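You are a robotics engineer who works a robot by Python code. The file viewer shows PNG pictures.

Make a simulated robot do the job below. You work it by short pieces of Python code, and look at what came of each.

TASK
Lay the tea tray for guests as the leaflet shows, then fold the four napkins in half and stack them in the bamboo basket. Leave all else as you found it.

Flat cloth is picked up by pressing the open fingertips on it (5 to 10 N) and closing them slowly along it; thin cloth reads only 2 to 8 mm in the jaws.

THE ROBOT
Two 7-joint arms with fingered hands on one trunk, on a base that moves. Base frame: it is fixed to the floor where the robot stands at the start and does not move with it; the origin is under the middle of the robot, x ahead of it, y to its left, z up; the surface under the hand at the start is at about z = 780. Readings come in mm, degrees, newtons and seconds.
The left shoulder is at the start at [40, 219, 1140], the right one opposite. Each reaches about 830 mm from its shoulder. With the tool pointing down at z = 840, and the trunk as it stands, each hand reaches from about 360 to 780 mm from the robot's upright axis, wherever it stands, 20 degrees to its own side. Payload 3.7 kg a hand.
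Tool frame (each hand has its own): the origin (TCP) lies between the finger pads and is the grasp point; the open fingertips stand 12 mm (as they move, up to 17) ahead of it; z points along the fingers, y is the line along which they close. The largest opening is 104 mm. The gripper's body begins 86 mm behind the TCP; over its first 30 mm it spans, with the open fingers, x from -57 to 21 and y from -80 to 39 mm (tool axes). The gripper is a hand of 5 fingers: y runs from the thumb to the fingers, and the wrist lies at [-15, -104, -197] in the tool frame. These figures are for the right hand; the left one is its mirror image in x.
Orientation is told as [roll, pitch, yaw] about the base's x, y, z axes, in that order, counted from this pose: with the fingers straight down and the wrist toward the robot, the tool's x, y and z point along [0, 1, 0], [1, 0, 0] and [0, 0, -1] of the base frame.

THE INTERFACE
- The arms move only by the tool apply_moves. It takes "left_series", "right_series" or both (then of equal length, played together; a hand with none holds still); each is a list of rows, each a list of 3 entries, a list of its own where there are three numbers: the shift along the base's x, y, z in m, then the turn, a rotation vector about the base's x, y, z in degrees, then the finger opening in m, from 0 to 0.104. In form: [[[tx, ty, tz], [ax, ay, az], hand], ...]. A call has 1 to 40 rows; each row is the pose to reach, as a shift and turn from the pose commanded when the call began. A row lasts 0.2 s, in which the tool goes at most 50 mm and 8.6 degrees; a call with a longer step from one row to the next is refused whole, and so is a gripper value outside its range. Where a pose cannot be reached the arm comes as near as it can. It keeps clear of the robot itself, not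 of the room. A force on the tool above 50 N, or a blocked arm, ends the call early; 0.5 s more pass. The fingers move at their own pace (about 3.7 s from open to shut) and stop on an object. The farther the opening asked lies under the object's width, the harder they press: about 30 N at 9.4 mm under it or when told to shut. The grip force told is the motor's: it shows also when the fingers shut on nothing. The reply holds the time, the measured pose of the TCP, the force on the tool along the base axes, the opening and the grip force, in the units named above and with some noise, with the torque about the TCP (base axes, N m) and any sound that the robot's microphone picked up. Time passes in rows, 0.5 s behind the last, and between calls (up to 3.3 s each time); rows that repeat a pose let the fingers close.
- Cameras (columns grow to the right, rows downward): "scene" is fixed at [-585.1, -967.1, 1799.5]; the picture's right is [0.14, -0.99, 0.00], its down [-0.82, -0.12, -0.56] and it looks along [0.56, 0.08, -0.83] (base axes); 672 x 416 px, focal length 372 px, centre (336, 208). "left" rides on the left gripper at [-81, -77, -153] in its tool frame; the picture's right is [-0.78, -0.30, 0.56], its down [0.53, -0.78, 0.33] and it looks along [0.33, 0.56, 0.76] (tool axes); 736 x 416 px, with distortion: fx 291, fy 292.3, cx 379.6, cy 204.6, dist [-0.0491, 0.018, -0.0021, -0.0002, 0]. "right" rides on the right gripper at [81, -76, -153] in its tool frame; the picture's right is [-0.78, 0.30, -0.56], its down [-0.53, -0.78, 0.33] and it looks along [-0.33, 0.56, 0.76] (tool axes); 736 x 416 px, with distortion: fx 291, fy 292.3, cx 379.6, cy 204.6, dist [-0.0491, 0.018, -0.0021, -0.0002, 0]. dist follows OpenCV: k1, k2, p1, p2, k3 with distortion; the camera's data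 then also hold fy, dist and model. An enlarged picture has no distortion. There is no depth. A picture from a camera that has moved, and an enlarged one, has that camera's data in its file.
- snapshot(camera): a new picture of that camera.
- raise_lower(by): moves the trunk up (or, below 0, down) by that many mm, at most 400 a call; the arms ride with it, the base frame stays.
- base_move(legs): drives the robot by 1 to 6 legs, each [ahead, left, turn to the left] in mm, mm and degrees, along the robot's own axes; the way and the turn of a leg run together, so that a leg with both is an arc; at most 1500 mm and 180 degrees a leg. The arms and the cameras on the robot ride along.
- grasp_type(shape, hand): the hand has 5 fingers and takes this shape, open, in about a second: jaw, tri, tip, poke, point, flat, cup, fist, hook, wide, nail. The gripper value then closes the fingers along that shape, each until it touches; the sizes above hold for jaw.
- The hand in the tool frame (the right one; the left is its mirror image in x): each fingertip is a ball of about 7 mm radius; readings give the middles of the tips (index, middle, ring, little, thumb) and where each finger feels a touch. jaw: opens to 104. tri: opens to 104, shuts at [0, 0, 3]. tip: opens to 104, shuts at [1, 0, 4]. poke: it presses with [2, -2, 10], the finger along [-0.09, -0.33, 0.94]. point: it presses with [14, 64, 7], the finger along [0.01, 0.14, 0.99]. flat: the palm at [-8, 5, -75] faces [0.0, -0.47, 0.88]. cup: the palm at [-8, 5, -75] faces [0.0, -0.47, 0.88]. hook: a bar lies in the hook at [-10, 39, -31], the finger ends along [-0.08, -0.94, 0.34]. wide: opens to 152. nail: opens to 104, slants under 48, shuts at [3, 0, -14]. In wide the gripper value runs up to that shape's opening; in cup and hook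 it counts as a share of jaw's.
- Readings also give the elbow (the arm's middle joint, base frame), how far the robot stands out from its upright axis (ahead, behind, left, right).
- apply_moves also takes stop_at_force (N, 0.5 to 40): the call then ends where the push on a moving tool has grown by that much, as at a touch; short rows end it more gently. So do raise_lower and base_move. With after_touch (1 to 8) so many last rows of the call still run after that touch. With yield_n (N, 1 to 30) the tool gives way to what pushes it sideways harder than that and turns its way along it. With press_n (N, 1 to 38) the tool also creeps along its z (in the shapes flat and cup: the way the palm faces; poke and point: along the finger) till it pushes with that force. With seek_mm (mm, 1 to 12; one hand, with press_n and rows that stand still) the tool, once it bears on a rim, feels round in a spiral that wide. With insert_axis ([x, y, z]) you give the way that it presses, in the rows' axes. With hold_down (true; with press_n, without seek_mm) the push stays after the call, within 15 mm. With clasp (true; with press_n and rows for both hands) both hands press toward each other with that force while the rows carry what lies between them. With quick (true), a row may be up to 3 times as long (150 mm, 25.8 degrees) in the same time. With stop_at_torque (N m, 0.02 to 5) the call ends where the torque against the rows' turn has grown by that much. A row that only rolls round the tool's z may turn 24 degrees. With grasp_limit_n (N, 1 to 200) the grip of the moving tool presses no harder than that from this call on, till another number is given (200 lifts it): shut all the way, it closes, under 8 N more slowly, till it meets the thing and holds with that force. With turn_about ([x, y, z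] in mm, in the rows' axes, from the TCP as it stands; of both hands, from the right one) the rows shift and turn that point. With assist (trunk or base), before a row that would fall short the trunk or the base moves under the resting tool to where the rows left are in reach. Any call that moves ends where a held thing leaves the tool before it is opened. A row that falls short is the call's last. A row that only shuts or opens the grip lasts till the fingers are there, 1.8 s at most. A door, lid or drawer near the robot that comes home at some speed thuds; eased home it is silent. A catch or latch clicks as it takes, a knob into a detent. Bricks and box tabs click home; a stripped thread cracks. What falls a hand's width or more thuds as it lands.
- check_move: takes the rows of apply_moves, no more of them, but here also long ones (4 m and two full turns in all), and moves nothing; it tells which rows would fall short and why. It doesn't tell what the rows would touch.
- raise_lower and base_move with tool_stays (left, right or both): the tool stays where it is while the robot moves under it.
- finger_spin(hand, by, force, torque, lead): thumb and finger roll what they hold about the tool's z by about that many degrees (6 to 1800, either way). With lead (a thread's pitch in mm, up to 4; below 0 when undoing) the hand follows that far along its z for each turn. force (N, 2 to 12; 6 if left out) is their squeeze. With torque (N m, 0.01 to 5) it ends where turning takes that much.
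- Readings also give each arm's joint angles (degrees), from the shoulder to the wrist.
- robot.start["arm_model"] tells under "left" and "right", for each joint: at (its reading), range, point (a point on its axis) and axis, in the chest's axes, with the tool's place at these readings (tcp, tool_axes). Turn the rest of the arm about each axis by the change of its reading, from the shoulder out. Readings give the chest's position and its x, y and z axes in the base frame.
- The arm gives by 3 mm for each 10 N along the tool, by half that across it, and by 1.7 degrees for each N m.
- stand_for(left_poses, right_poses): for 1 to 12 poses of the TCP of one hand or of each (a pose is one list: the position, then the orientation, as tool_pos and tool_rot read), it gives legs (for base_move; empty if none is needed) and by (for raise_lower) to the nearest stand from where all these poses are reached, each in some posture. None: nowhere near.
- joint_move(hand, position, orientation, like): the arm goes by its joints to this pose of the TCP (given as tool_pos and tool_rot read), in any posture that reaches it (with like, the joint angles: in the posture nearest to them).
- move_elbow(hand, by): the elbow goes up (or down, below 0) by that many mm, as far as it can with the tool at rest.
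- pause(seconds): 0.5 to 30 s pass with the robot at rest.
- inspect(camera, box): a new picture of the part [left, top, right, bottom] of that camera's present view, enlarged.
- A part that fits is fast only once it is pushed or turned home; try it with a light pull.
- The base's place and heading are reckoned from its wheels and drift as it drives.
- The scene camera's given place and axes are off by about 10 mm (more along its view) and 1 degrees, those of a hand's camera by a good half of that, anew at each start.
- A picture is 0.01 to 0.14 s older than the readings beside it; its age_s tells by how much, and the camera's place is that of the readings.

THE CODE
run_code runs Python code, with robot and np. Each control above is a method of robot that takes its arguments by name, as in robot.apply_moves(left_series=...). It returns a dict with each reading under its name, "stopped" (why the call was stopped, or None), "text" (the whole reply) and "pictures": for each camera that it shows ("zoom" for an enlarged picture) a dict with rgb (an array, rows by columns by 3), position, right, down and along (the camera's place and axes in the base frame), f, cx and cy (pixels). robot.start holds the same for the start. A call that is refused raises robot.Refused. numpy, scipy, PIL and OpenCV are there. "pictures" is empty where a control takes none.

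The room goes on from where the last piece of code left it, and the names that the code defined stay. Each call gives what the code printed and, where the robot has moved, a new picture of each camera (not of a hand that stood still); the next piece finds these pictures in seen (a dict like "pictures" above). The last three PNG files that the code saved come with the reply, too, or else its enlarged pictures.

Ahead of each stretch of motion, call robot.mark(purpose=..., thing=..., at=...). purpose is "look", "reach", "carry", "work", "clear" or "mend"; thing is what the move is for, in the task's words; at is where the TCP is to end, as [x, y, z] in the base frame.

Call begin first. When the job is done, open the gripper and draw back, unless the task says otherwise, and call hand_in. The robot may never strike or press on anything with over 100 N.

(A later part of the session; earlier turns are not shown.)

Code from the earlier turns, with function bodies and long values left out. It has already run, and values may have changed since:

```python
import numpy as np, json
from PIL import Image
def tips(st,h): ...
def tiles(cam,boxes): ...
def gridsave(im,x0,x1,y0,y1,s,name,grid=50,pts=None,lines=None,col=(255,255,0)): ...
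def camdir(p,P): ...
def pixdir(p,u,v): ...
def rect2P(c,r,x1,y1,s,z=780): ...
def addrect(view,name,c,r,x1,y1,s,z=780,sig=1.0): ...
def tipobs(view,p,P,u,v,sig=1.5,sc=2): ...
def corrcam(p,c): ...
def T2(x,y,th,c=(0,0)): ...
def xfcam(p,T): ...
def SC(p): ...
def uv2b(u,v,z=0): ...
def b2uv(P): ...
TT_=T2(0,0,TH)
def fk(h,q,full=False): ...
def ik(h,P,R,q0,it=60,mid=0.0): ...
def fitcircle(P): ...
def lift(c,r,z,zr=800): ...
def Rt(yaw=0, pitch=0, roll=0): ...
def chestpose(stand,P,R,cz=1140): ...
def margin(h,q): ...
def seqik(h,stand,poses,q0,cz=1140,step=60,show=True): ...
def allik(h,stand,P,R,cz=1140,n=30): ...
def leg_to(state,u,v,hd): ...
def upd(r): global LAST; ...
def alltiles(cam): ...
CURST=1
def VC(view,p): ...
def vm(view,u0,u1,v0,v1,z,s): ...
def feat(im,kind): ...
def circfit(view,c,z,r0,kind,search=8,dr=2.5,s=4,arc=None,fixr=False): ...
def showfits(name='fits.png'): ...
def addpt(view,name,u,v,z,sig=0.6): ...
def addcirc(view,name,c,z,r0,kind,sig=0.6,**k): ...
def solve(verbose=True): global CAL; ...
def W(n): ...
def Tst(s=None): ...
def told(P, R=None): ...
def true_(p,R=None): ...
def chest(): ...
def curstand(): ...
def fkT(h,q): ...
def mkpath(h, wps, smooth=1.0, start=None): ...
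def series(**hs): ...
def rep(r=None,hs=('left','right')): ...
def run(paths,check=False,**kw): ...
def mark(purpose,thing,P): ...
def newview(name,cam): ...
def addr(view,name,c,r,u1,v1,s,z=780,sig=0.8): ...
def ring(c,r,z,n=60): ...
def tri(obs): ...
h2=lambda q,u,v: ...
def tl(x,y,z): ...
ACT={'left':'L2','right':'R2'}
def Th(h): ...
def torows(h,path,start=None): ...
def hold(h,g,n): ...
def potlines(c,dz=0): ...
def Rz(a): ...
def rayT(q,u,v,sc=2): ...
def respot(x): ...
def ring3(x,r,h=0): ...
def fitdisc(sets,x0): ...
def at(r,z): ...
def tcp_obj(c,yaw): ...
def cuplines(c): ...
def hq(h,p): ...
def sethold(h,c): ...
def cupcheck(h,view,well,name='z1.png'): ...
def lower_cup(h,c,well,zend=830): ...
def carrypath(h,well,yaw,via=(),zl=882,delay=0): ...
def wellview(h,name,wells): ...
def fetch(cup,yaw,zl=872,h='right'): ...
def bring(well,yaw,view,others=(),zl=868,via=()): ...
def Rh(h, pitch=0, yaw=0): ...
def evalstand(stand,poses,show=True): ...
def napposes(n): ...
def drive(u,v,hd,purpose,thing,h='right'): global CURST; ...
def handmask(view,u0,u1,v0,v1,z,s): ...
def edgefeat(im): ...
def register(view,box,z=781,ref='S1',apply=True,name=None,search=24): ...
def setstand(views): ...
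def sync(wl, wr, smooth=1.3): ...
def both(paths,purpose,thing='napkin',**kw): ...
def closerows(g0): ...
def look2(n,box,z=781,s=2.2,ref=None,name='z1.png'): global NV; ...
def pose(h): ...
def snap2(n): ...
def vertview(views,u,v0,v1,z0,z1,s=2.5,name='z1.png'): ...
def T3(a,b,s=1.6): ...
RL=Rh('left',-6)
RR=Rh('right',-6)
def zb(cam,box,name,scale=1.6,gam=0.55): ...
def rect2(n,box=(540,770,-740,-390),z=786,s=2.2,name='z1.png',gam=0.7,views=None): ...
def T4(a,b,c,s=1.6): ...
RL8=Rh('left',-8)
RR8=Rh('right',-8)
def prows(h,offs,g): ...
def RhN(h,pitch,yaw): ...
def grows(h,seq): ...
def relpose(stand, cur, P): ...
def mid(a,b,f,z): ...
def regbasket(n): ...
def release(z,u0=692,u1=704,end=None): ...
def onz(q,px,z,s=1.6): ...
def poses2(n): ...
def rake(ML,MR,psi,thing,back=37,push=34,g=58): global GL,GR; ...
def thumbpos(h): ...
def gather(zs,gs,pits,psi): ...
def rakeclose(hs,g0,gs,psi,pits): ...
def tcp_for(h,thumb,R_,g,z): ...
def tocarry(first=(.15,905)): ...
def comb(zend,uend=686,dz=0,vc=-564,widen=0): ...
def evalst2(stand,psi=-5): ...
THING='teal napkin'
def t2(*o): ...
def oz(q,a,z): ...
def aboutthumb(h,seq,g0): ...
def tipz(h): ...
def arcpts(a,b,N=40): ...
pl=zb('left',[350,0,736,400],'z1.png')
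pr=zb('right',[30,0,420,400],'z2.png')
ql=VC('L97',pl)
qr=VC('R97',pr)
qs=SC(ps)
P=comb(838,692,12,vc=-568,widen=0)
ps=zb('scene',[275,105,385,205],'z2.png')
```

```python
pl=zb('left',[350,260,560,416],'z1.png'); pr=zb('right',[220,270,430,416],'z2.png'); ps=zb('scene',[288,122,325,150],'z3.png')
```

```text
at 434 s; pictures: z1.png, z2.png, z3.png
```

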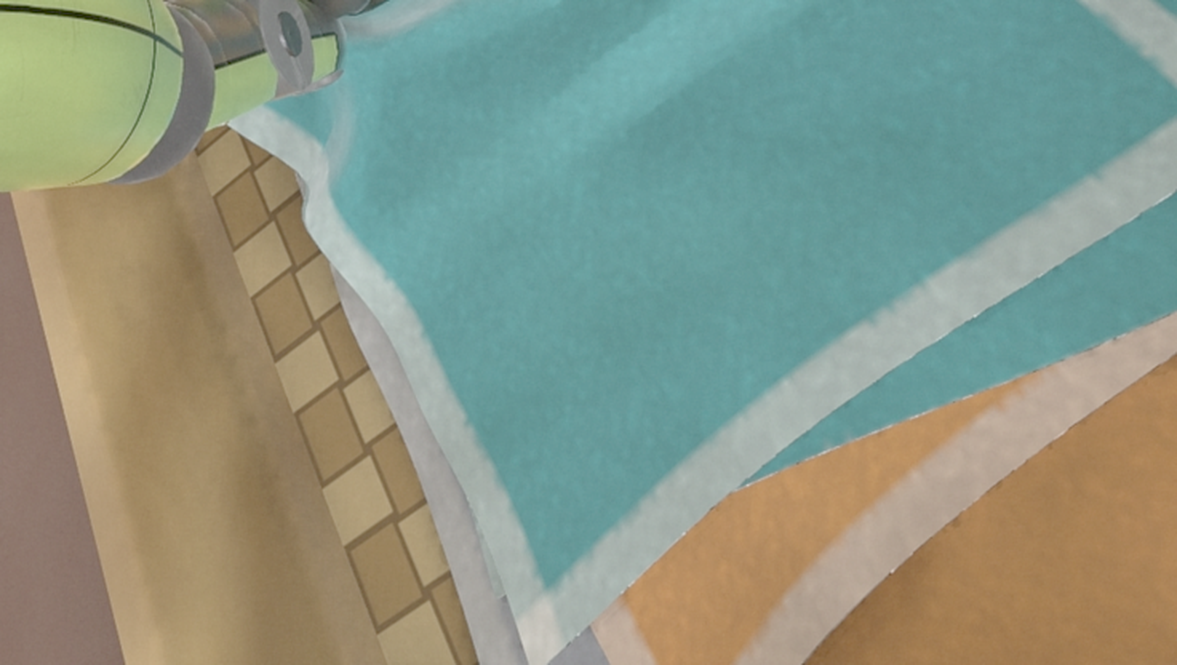

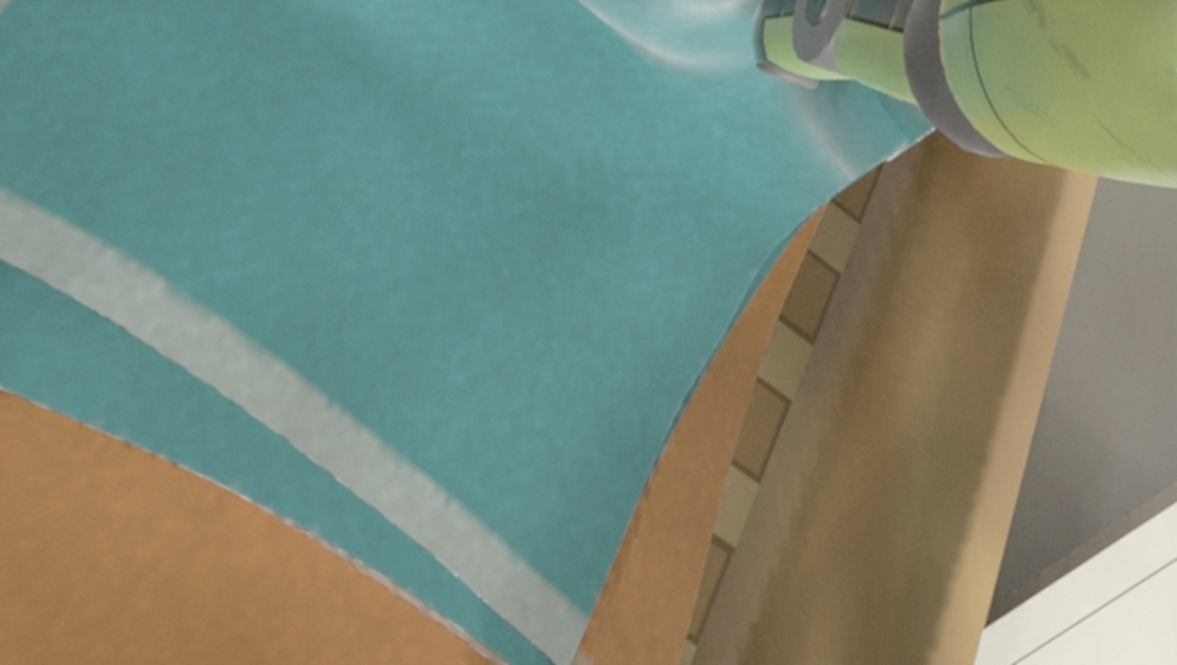

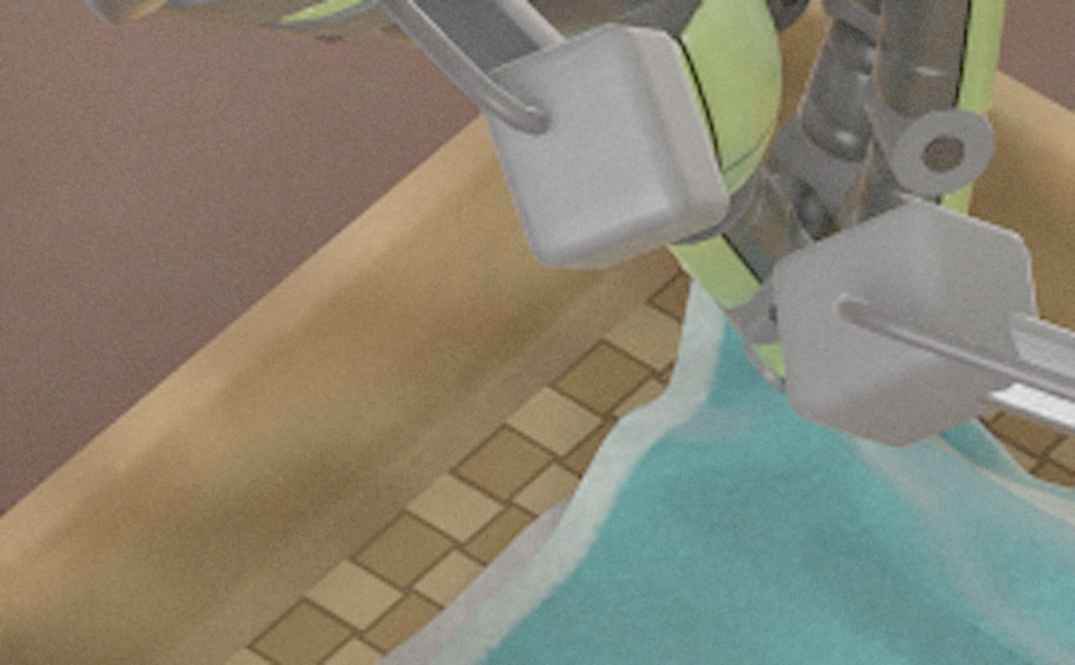

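```python
vl,vr=pose('left')[0][1],pose('right')[0][1]
P=sync([((703,vl,819),RL,0,9)],[((703,vr,826),RR,0,9)],smooth=0.5)
r=both(P,'carry',THING)
wl=[((707,vl,818),RL8,14,15,2),((714,vl,818),RL8,14,7),((712,vl,852),RL,14,18),((600,vl+12,945),RL,70,38)]
wr=[((707,vr,826),RR8,14,15,2),((714,vr,826),RR8,14,7),((712,vr,858),RR,14,18),((596,vr-12,945),RR,70,38)]
r=both(sync(wl,wr,smooth=0.6),'clear',THING); snap2('99')
rect2('99',box=(510,780,-750,-390),z=805,s=1.9)
ps=zb('scene',[275,105,385,205],'z2.png')
```

```text
left [ 702.9 -472.8  819.2] [  1.   -6.  -10.2] F [ 0.2 -1.2 -0.6] T [ 0.09 -0.03  0.06] w 0.0 gf 14.5 q [61, 8, -46, 49, 27, -55, 21]
right [ 703.1 -662.4  826.2] [-1.  -5.9  9.9] F [-0.4  0.6  0.1] T [ 0.01 -0.   -0.02] w 0.0 gf 29.6 q [64, 9, -53, 47, 33, -53, 23]
  | left joints allow a turn about the tool's z of: [40.0, -50.0]
  | right joints allow a turn about the tool's z of: [50.0, -30.0]
elbows [ 313. -316.  998.] [ 313. -817. 1012.]
left [ 599.9 -460.9  945.9] [  1.3  -5.9 -10.1] F [ 0.2 -0.6 -0.4] T [ 0.06 -0.01  0.01] w 68.0 gf 0.1 q [59, 21, -43, 92, 30, -86, 33]
right [ 595.8 -675.1  945.5] [-1.3 -5.9 10.4] F [-0.4  0.  -0.2] T [ 0.02 -0.04 -0.02] w 67.5 gf 0.2 q [63, 26, -51, 92, 36, -81, 36]
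  | left joints allow a turn about the tool's z of: [100.0, -120.0]
  | right joints allow a turn about the tool's z of: [120.0, -100.0]
elbows [ 297. -244. 1000.] [ 289. -906. 1019.]
at 438 s; pictures: scene, right, left, z1.png, z2.png
```

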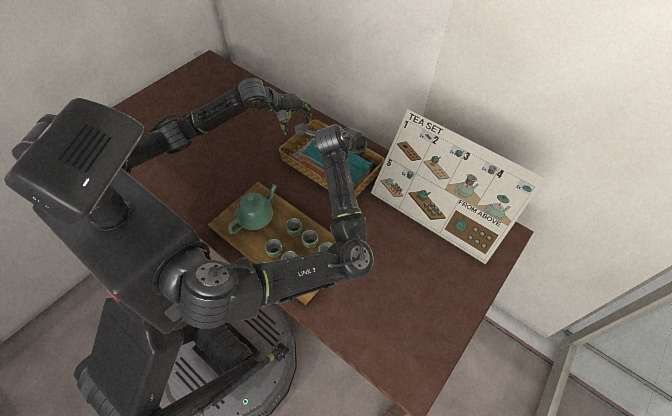

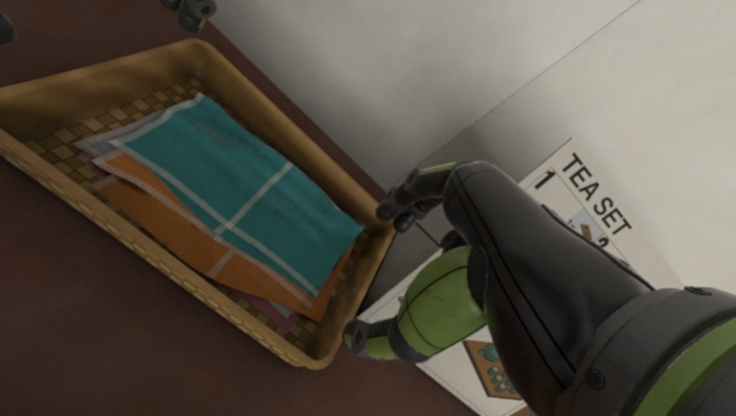

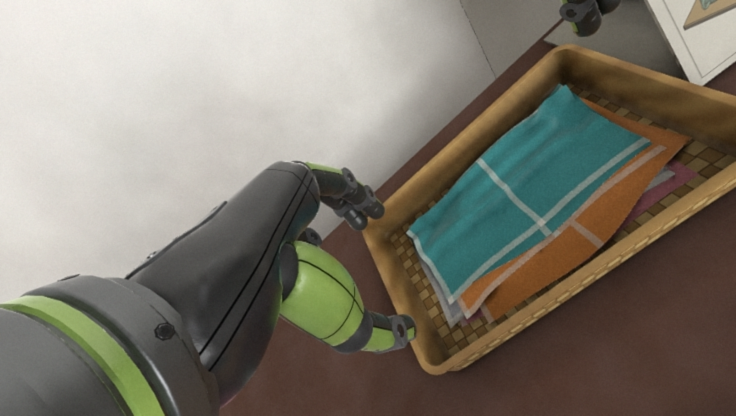

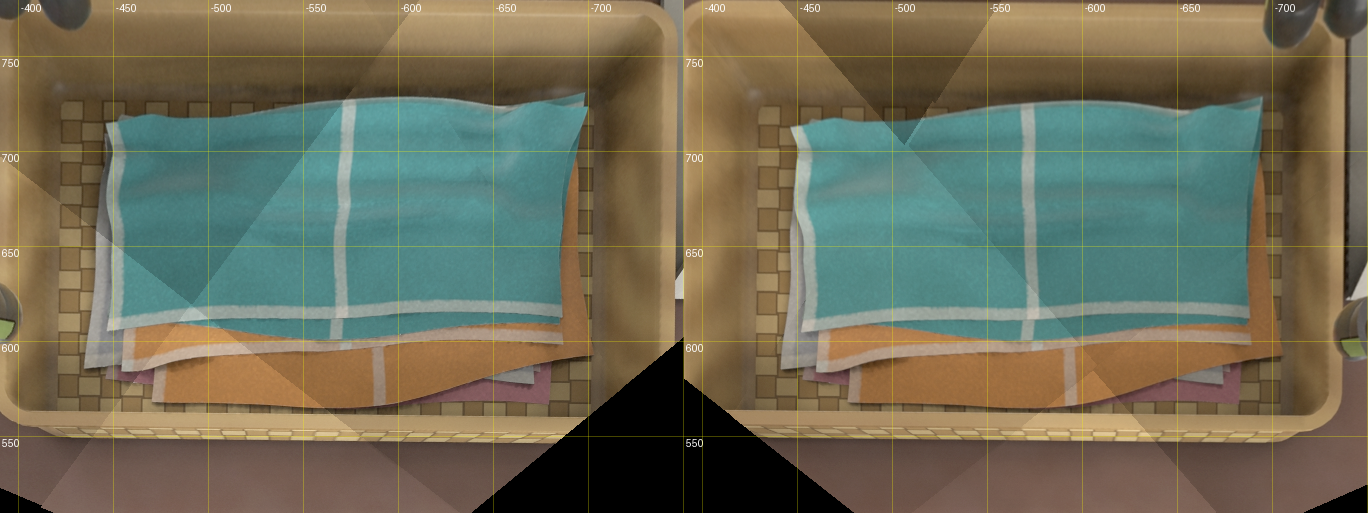

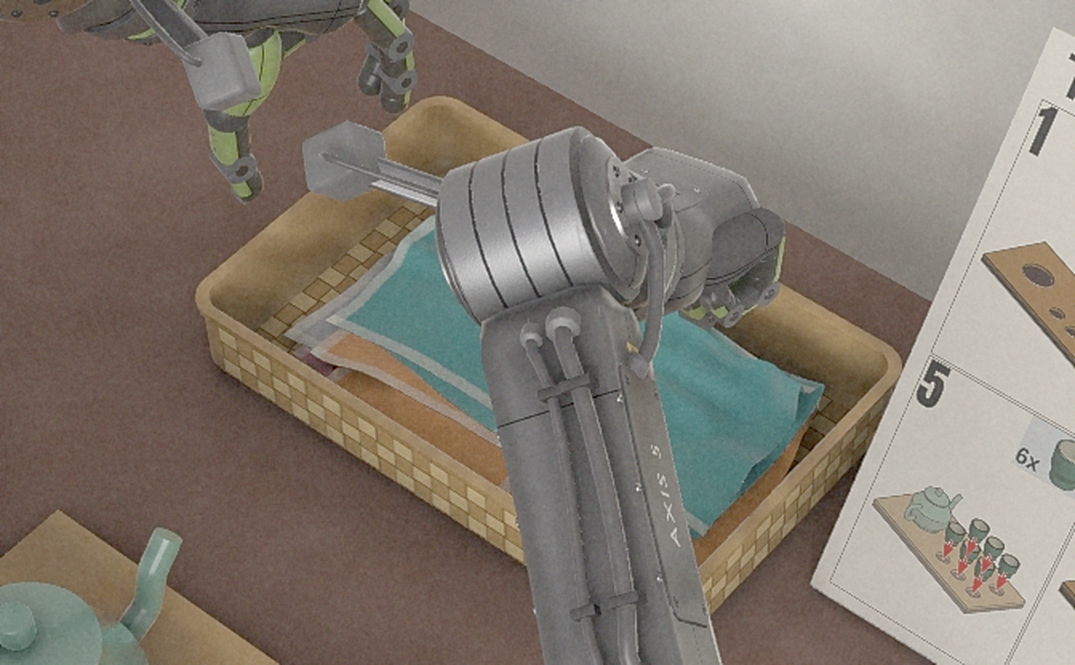

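```python
ps=zb('scene',[195,170,365,315],'z1.png')
ps2=zb('scene',[365,100,550,270],'z2.png')
pn=robot.snapshot(camera='scene')['pictures']['scene']['rgb']; p0=robot.start['pictures']['scene']['rgb']
Image.fromarray(np.vstack([p0,pn])).resize((1008,1248),Image.LANCZOS).save('z3.png')
rep()
```

```text
left [ 599.9 -460.9  945.9] [  1.3  -5.9 -10.1] F [ 0.2 -0.6 -0.4] T [ 0.06 -0.01  0.01] w 68.0 gf 0.1 q [59, 21, -43, 92, 30, -86, 33]
right [ 595.8 -675.1  945.5] [-1.3 -5.9 10.4] F [-0.4  0.  -0.2] T [ 0.02 -0.04 -0.02] w 67.5 gf 0.2 q [63, 26, -51, 92, 36, -81, 36]
at 438 s; pictures: z1.png, z2.png, z3.png
```

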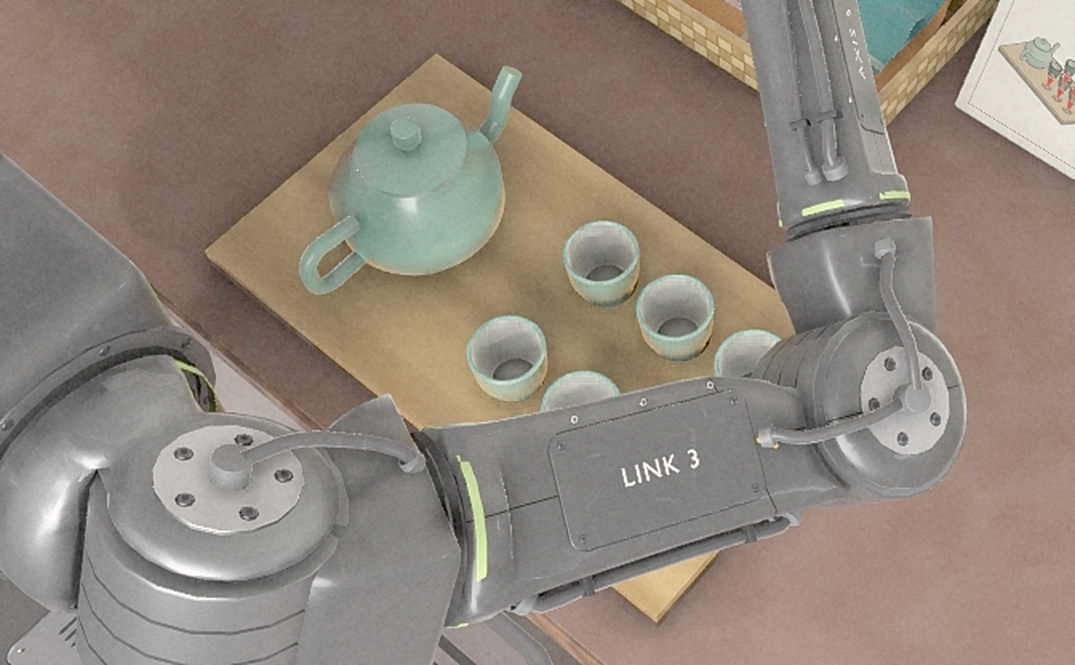

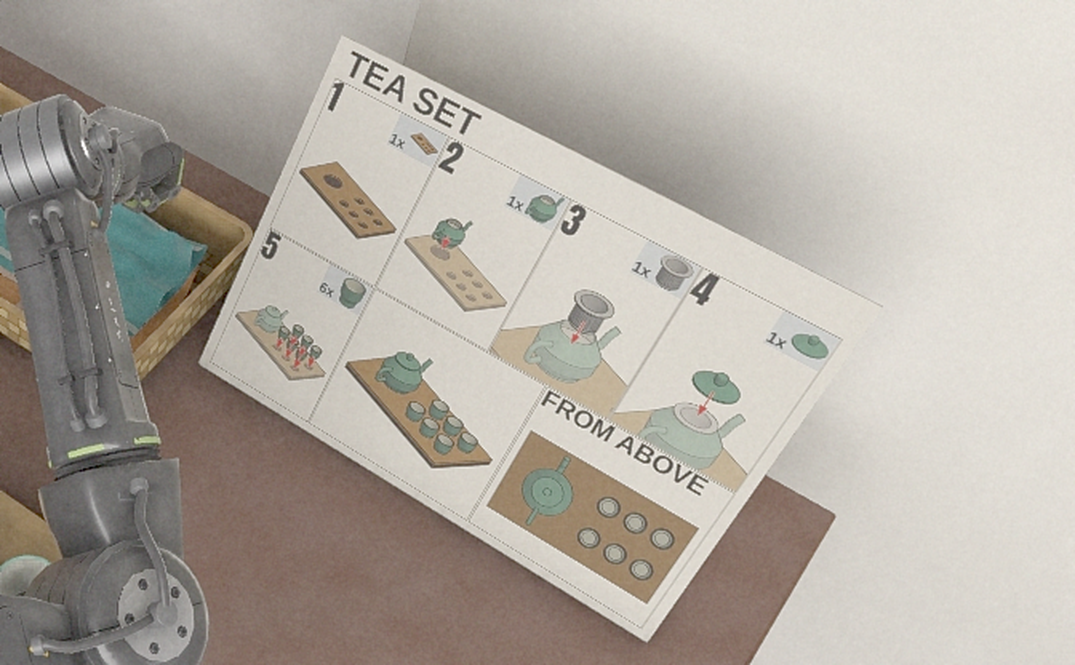

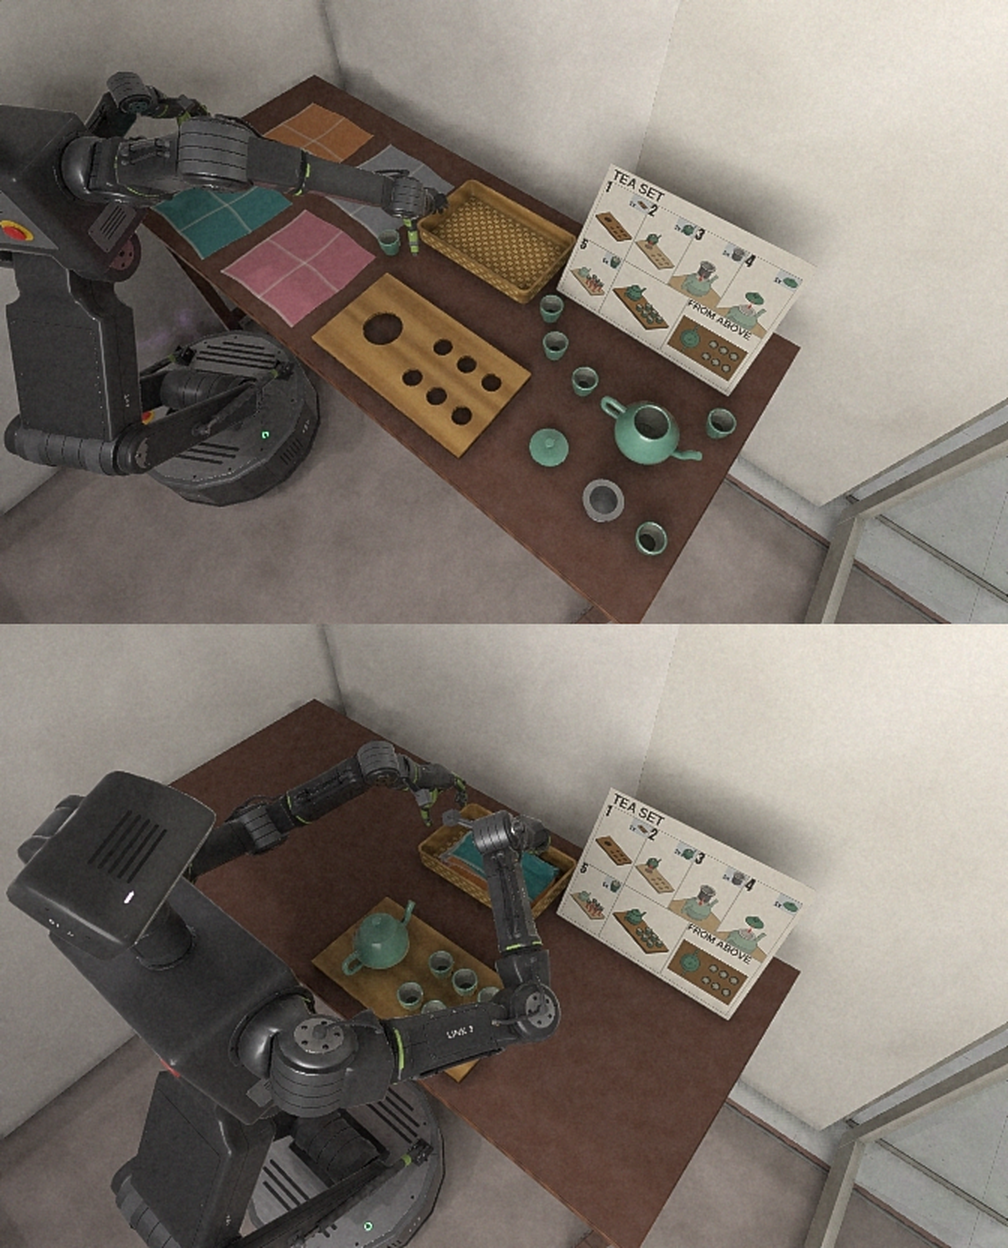

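Request:
hand_in()

```text
Handed in.
```

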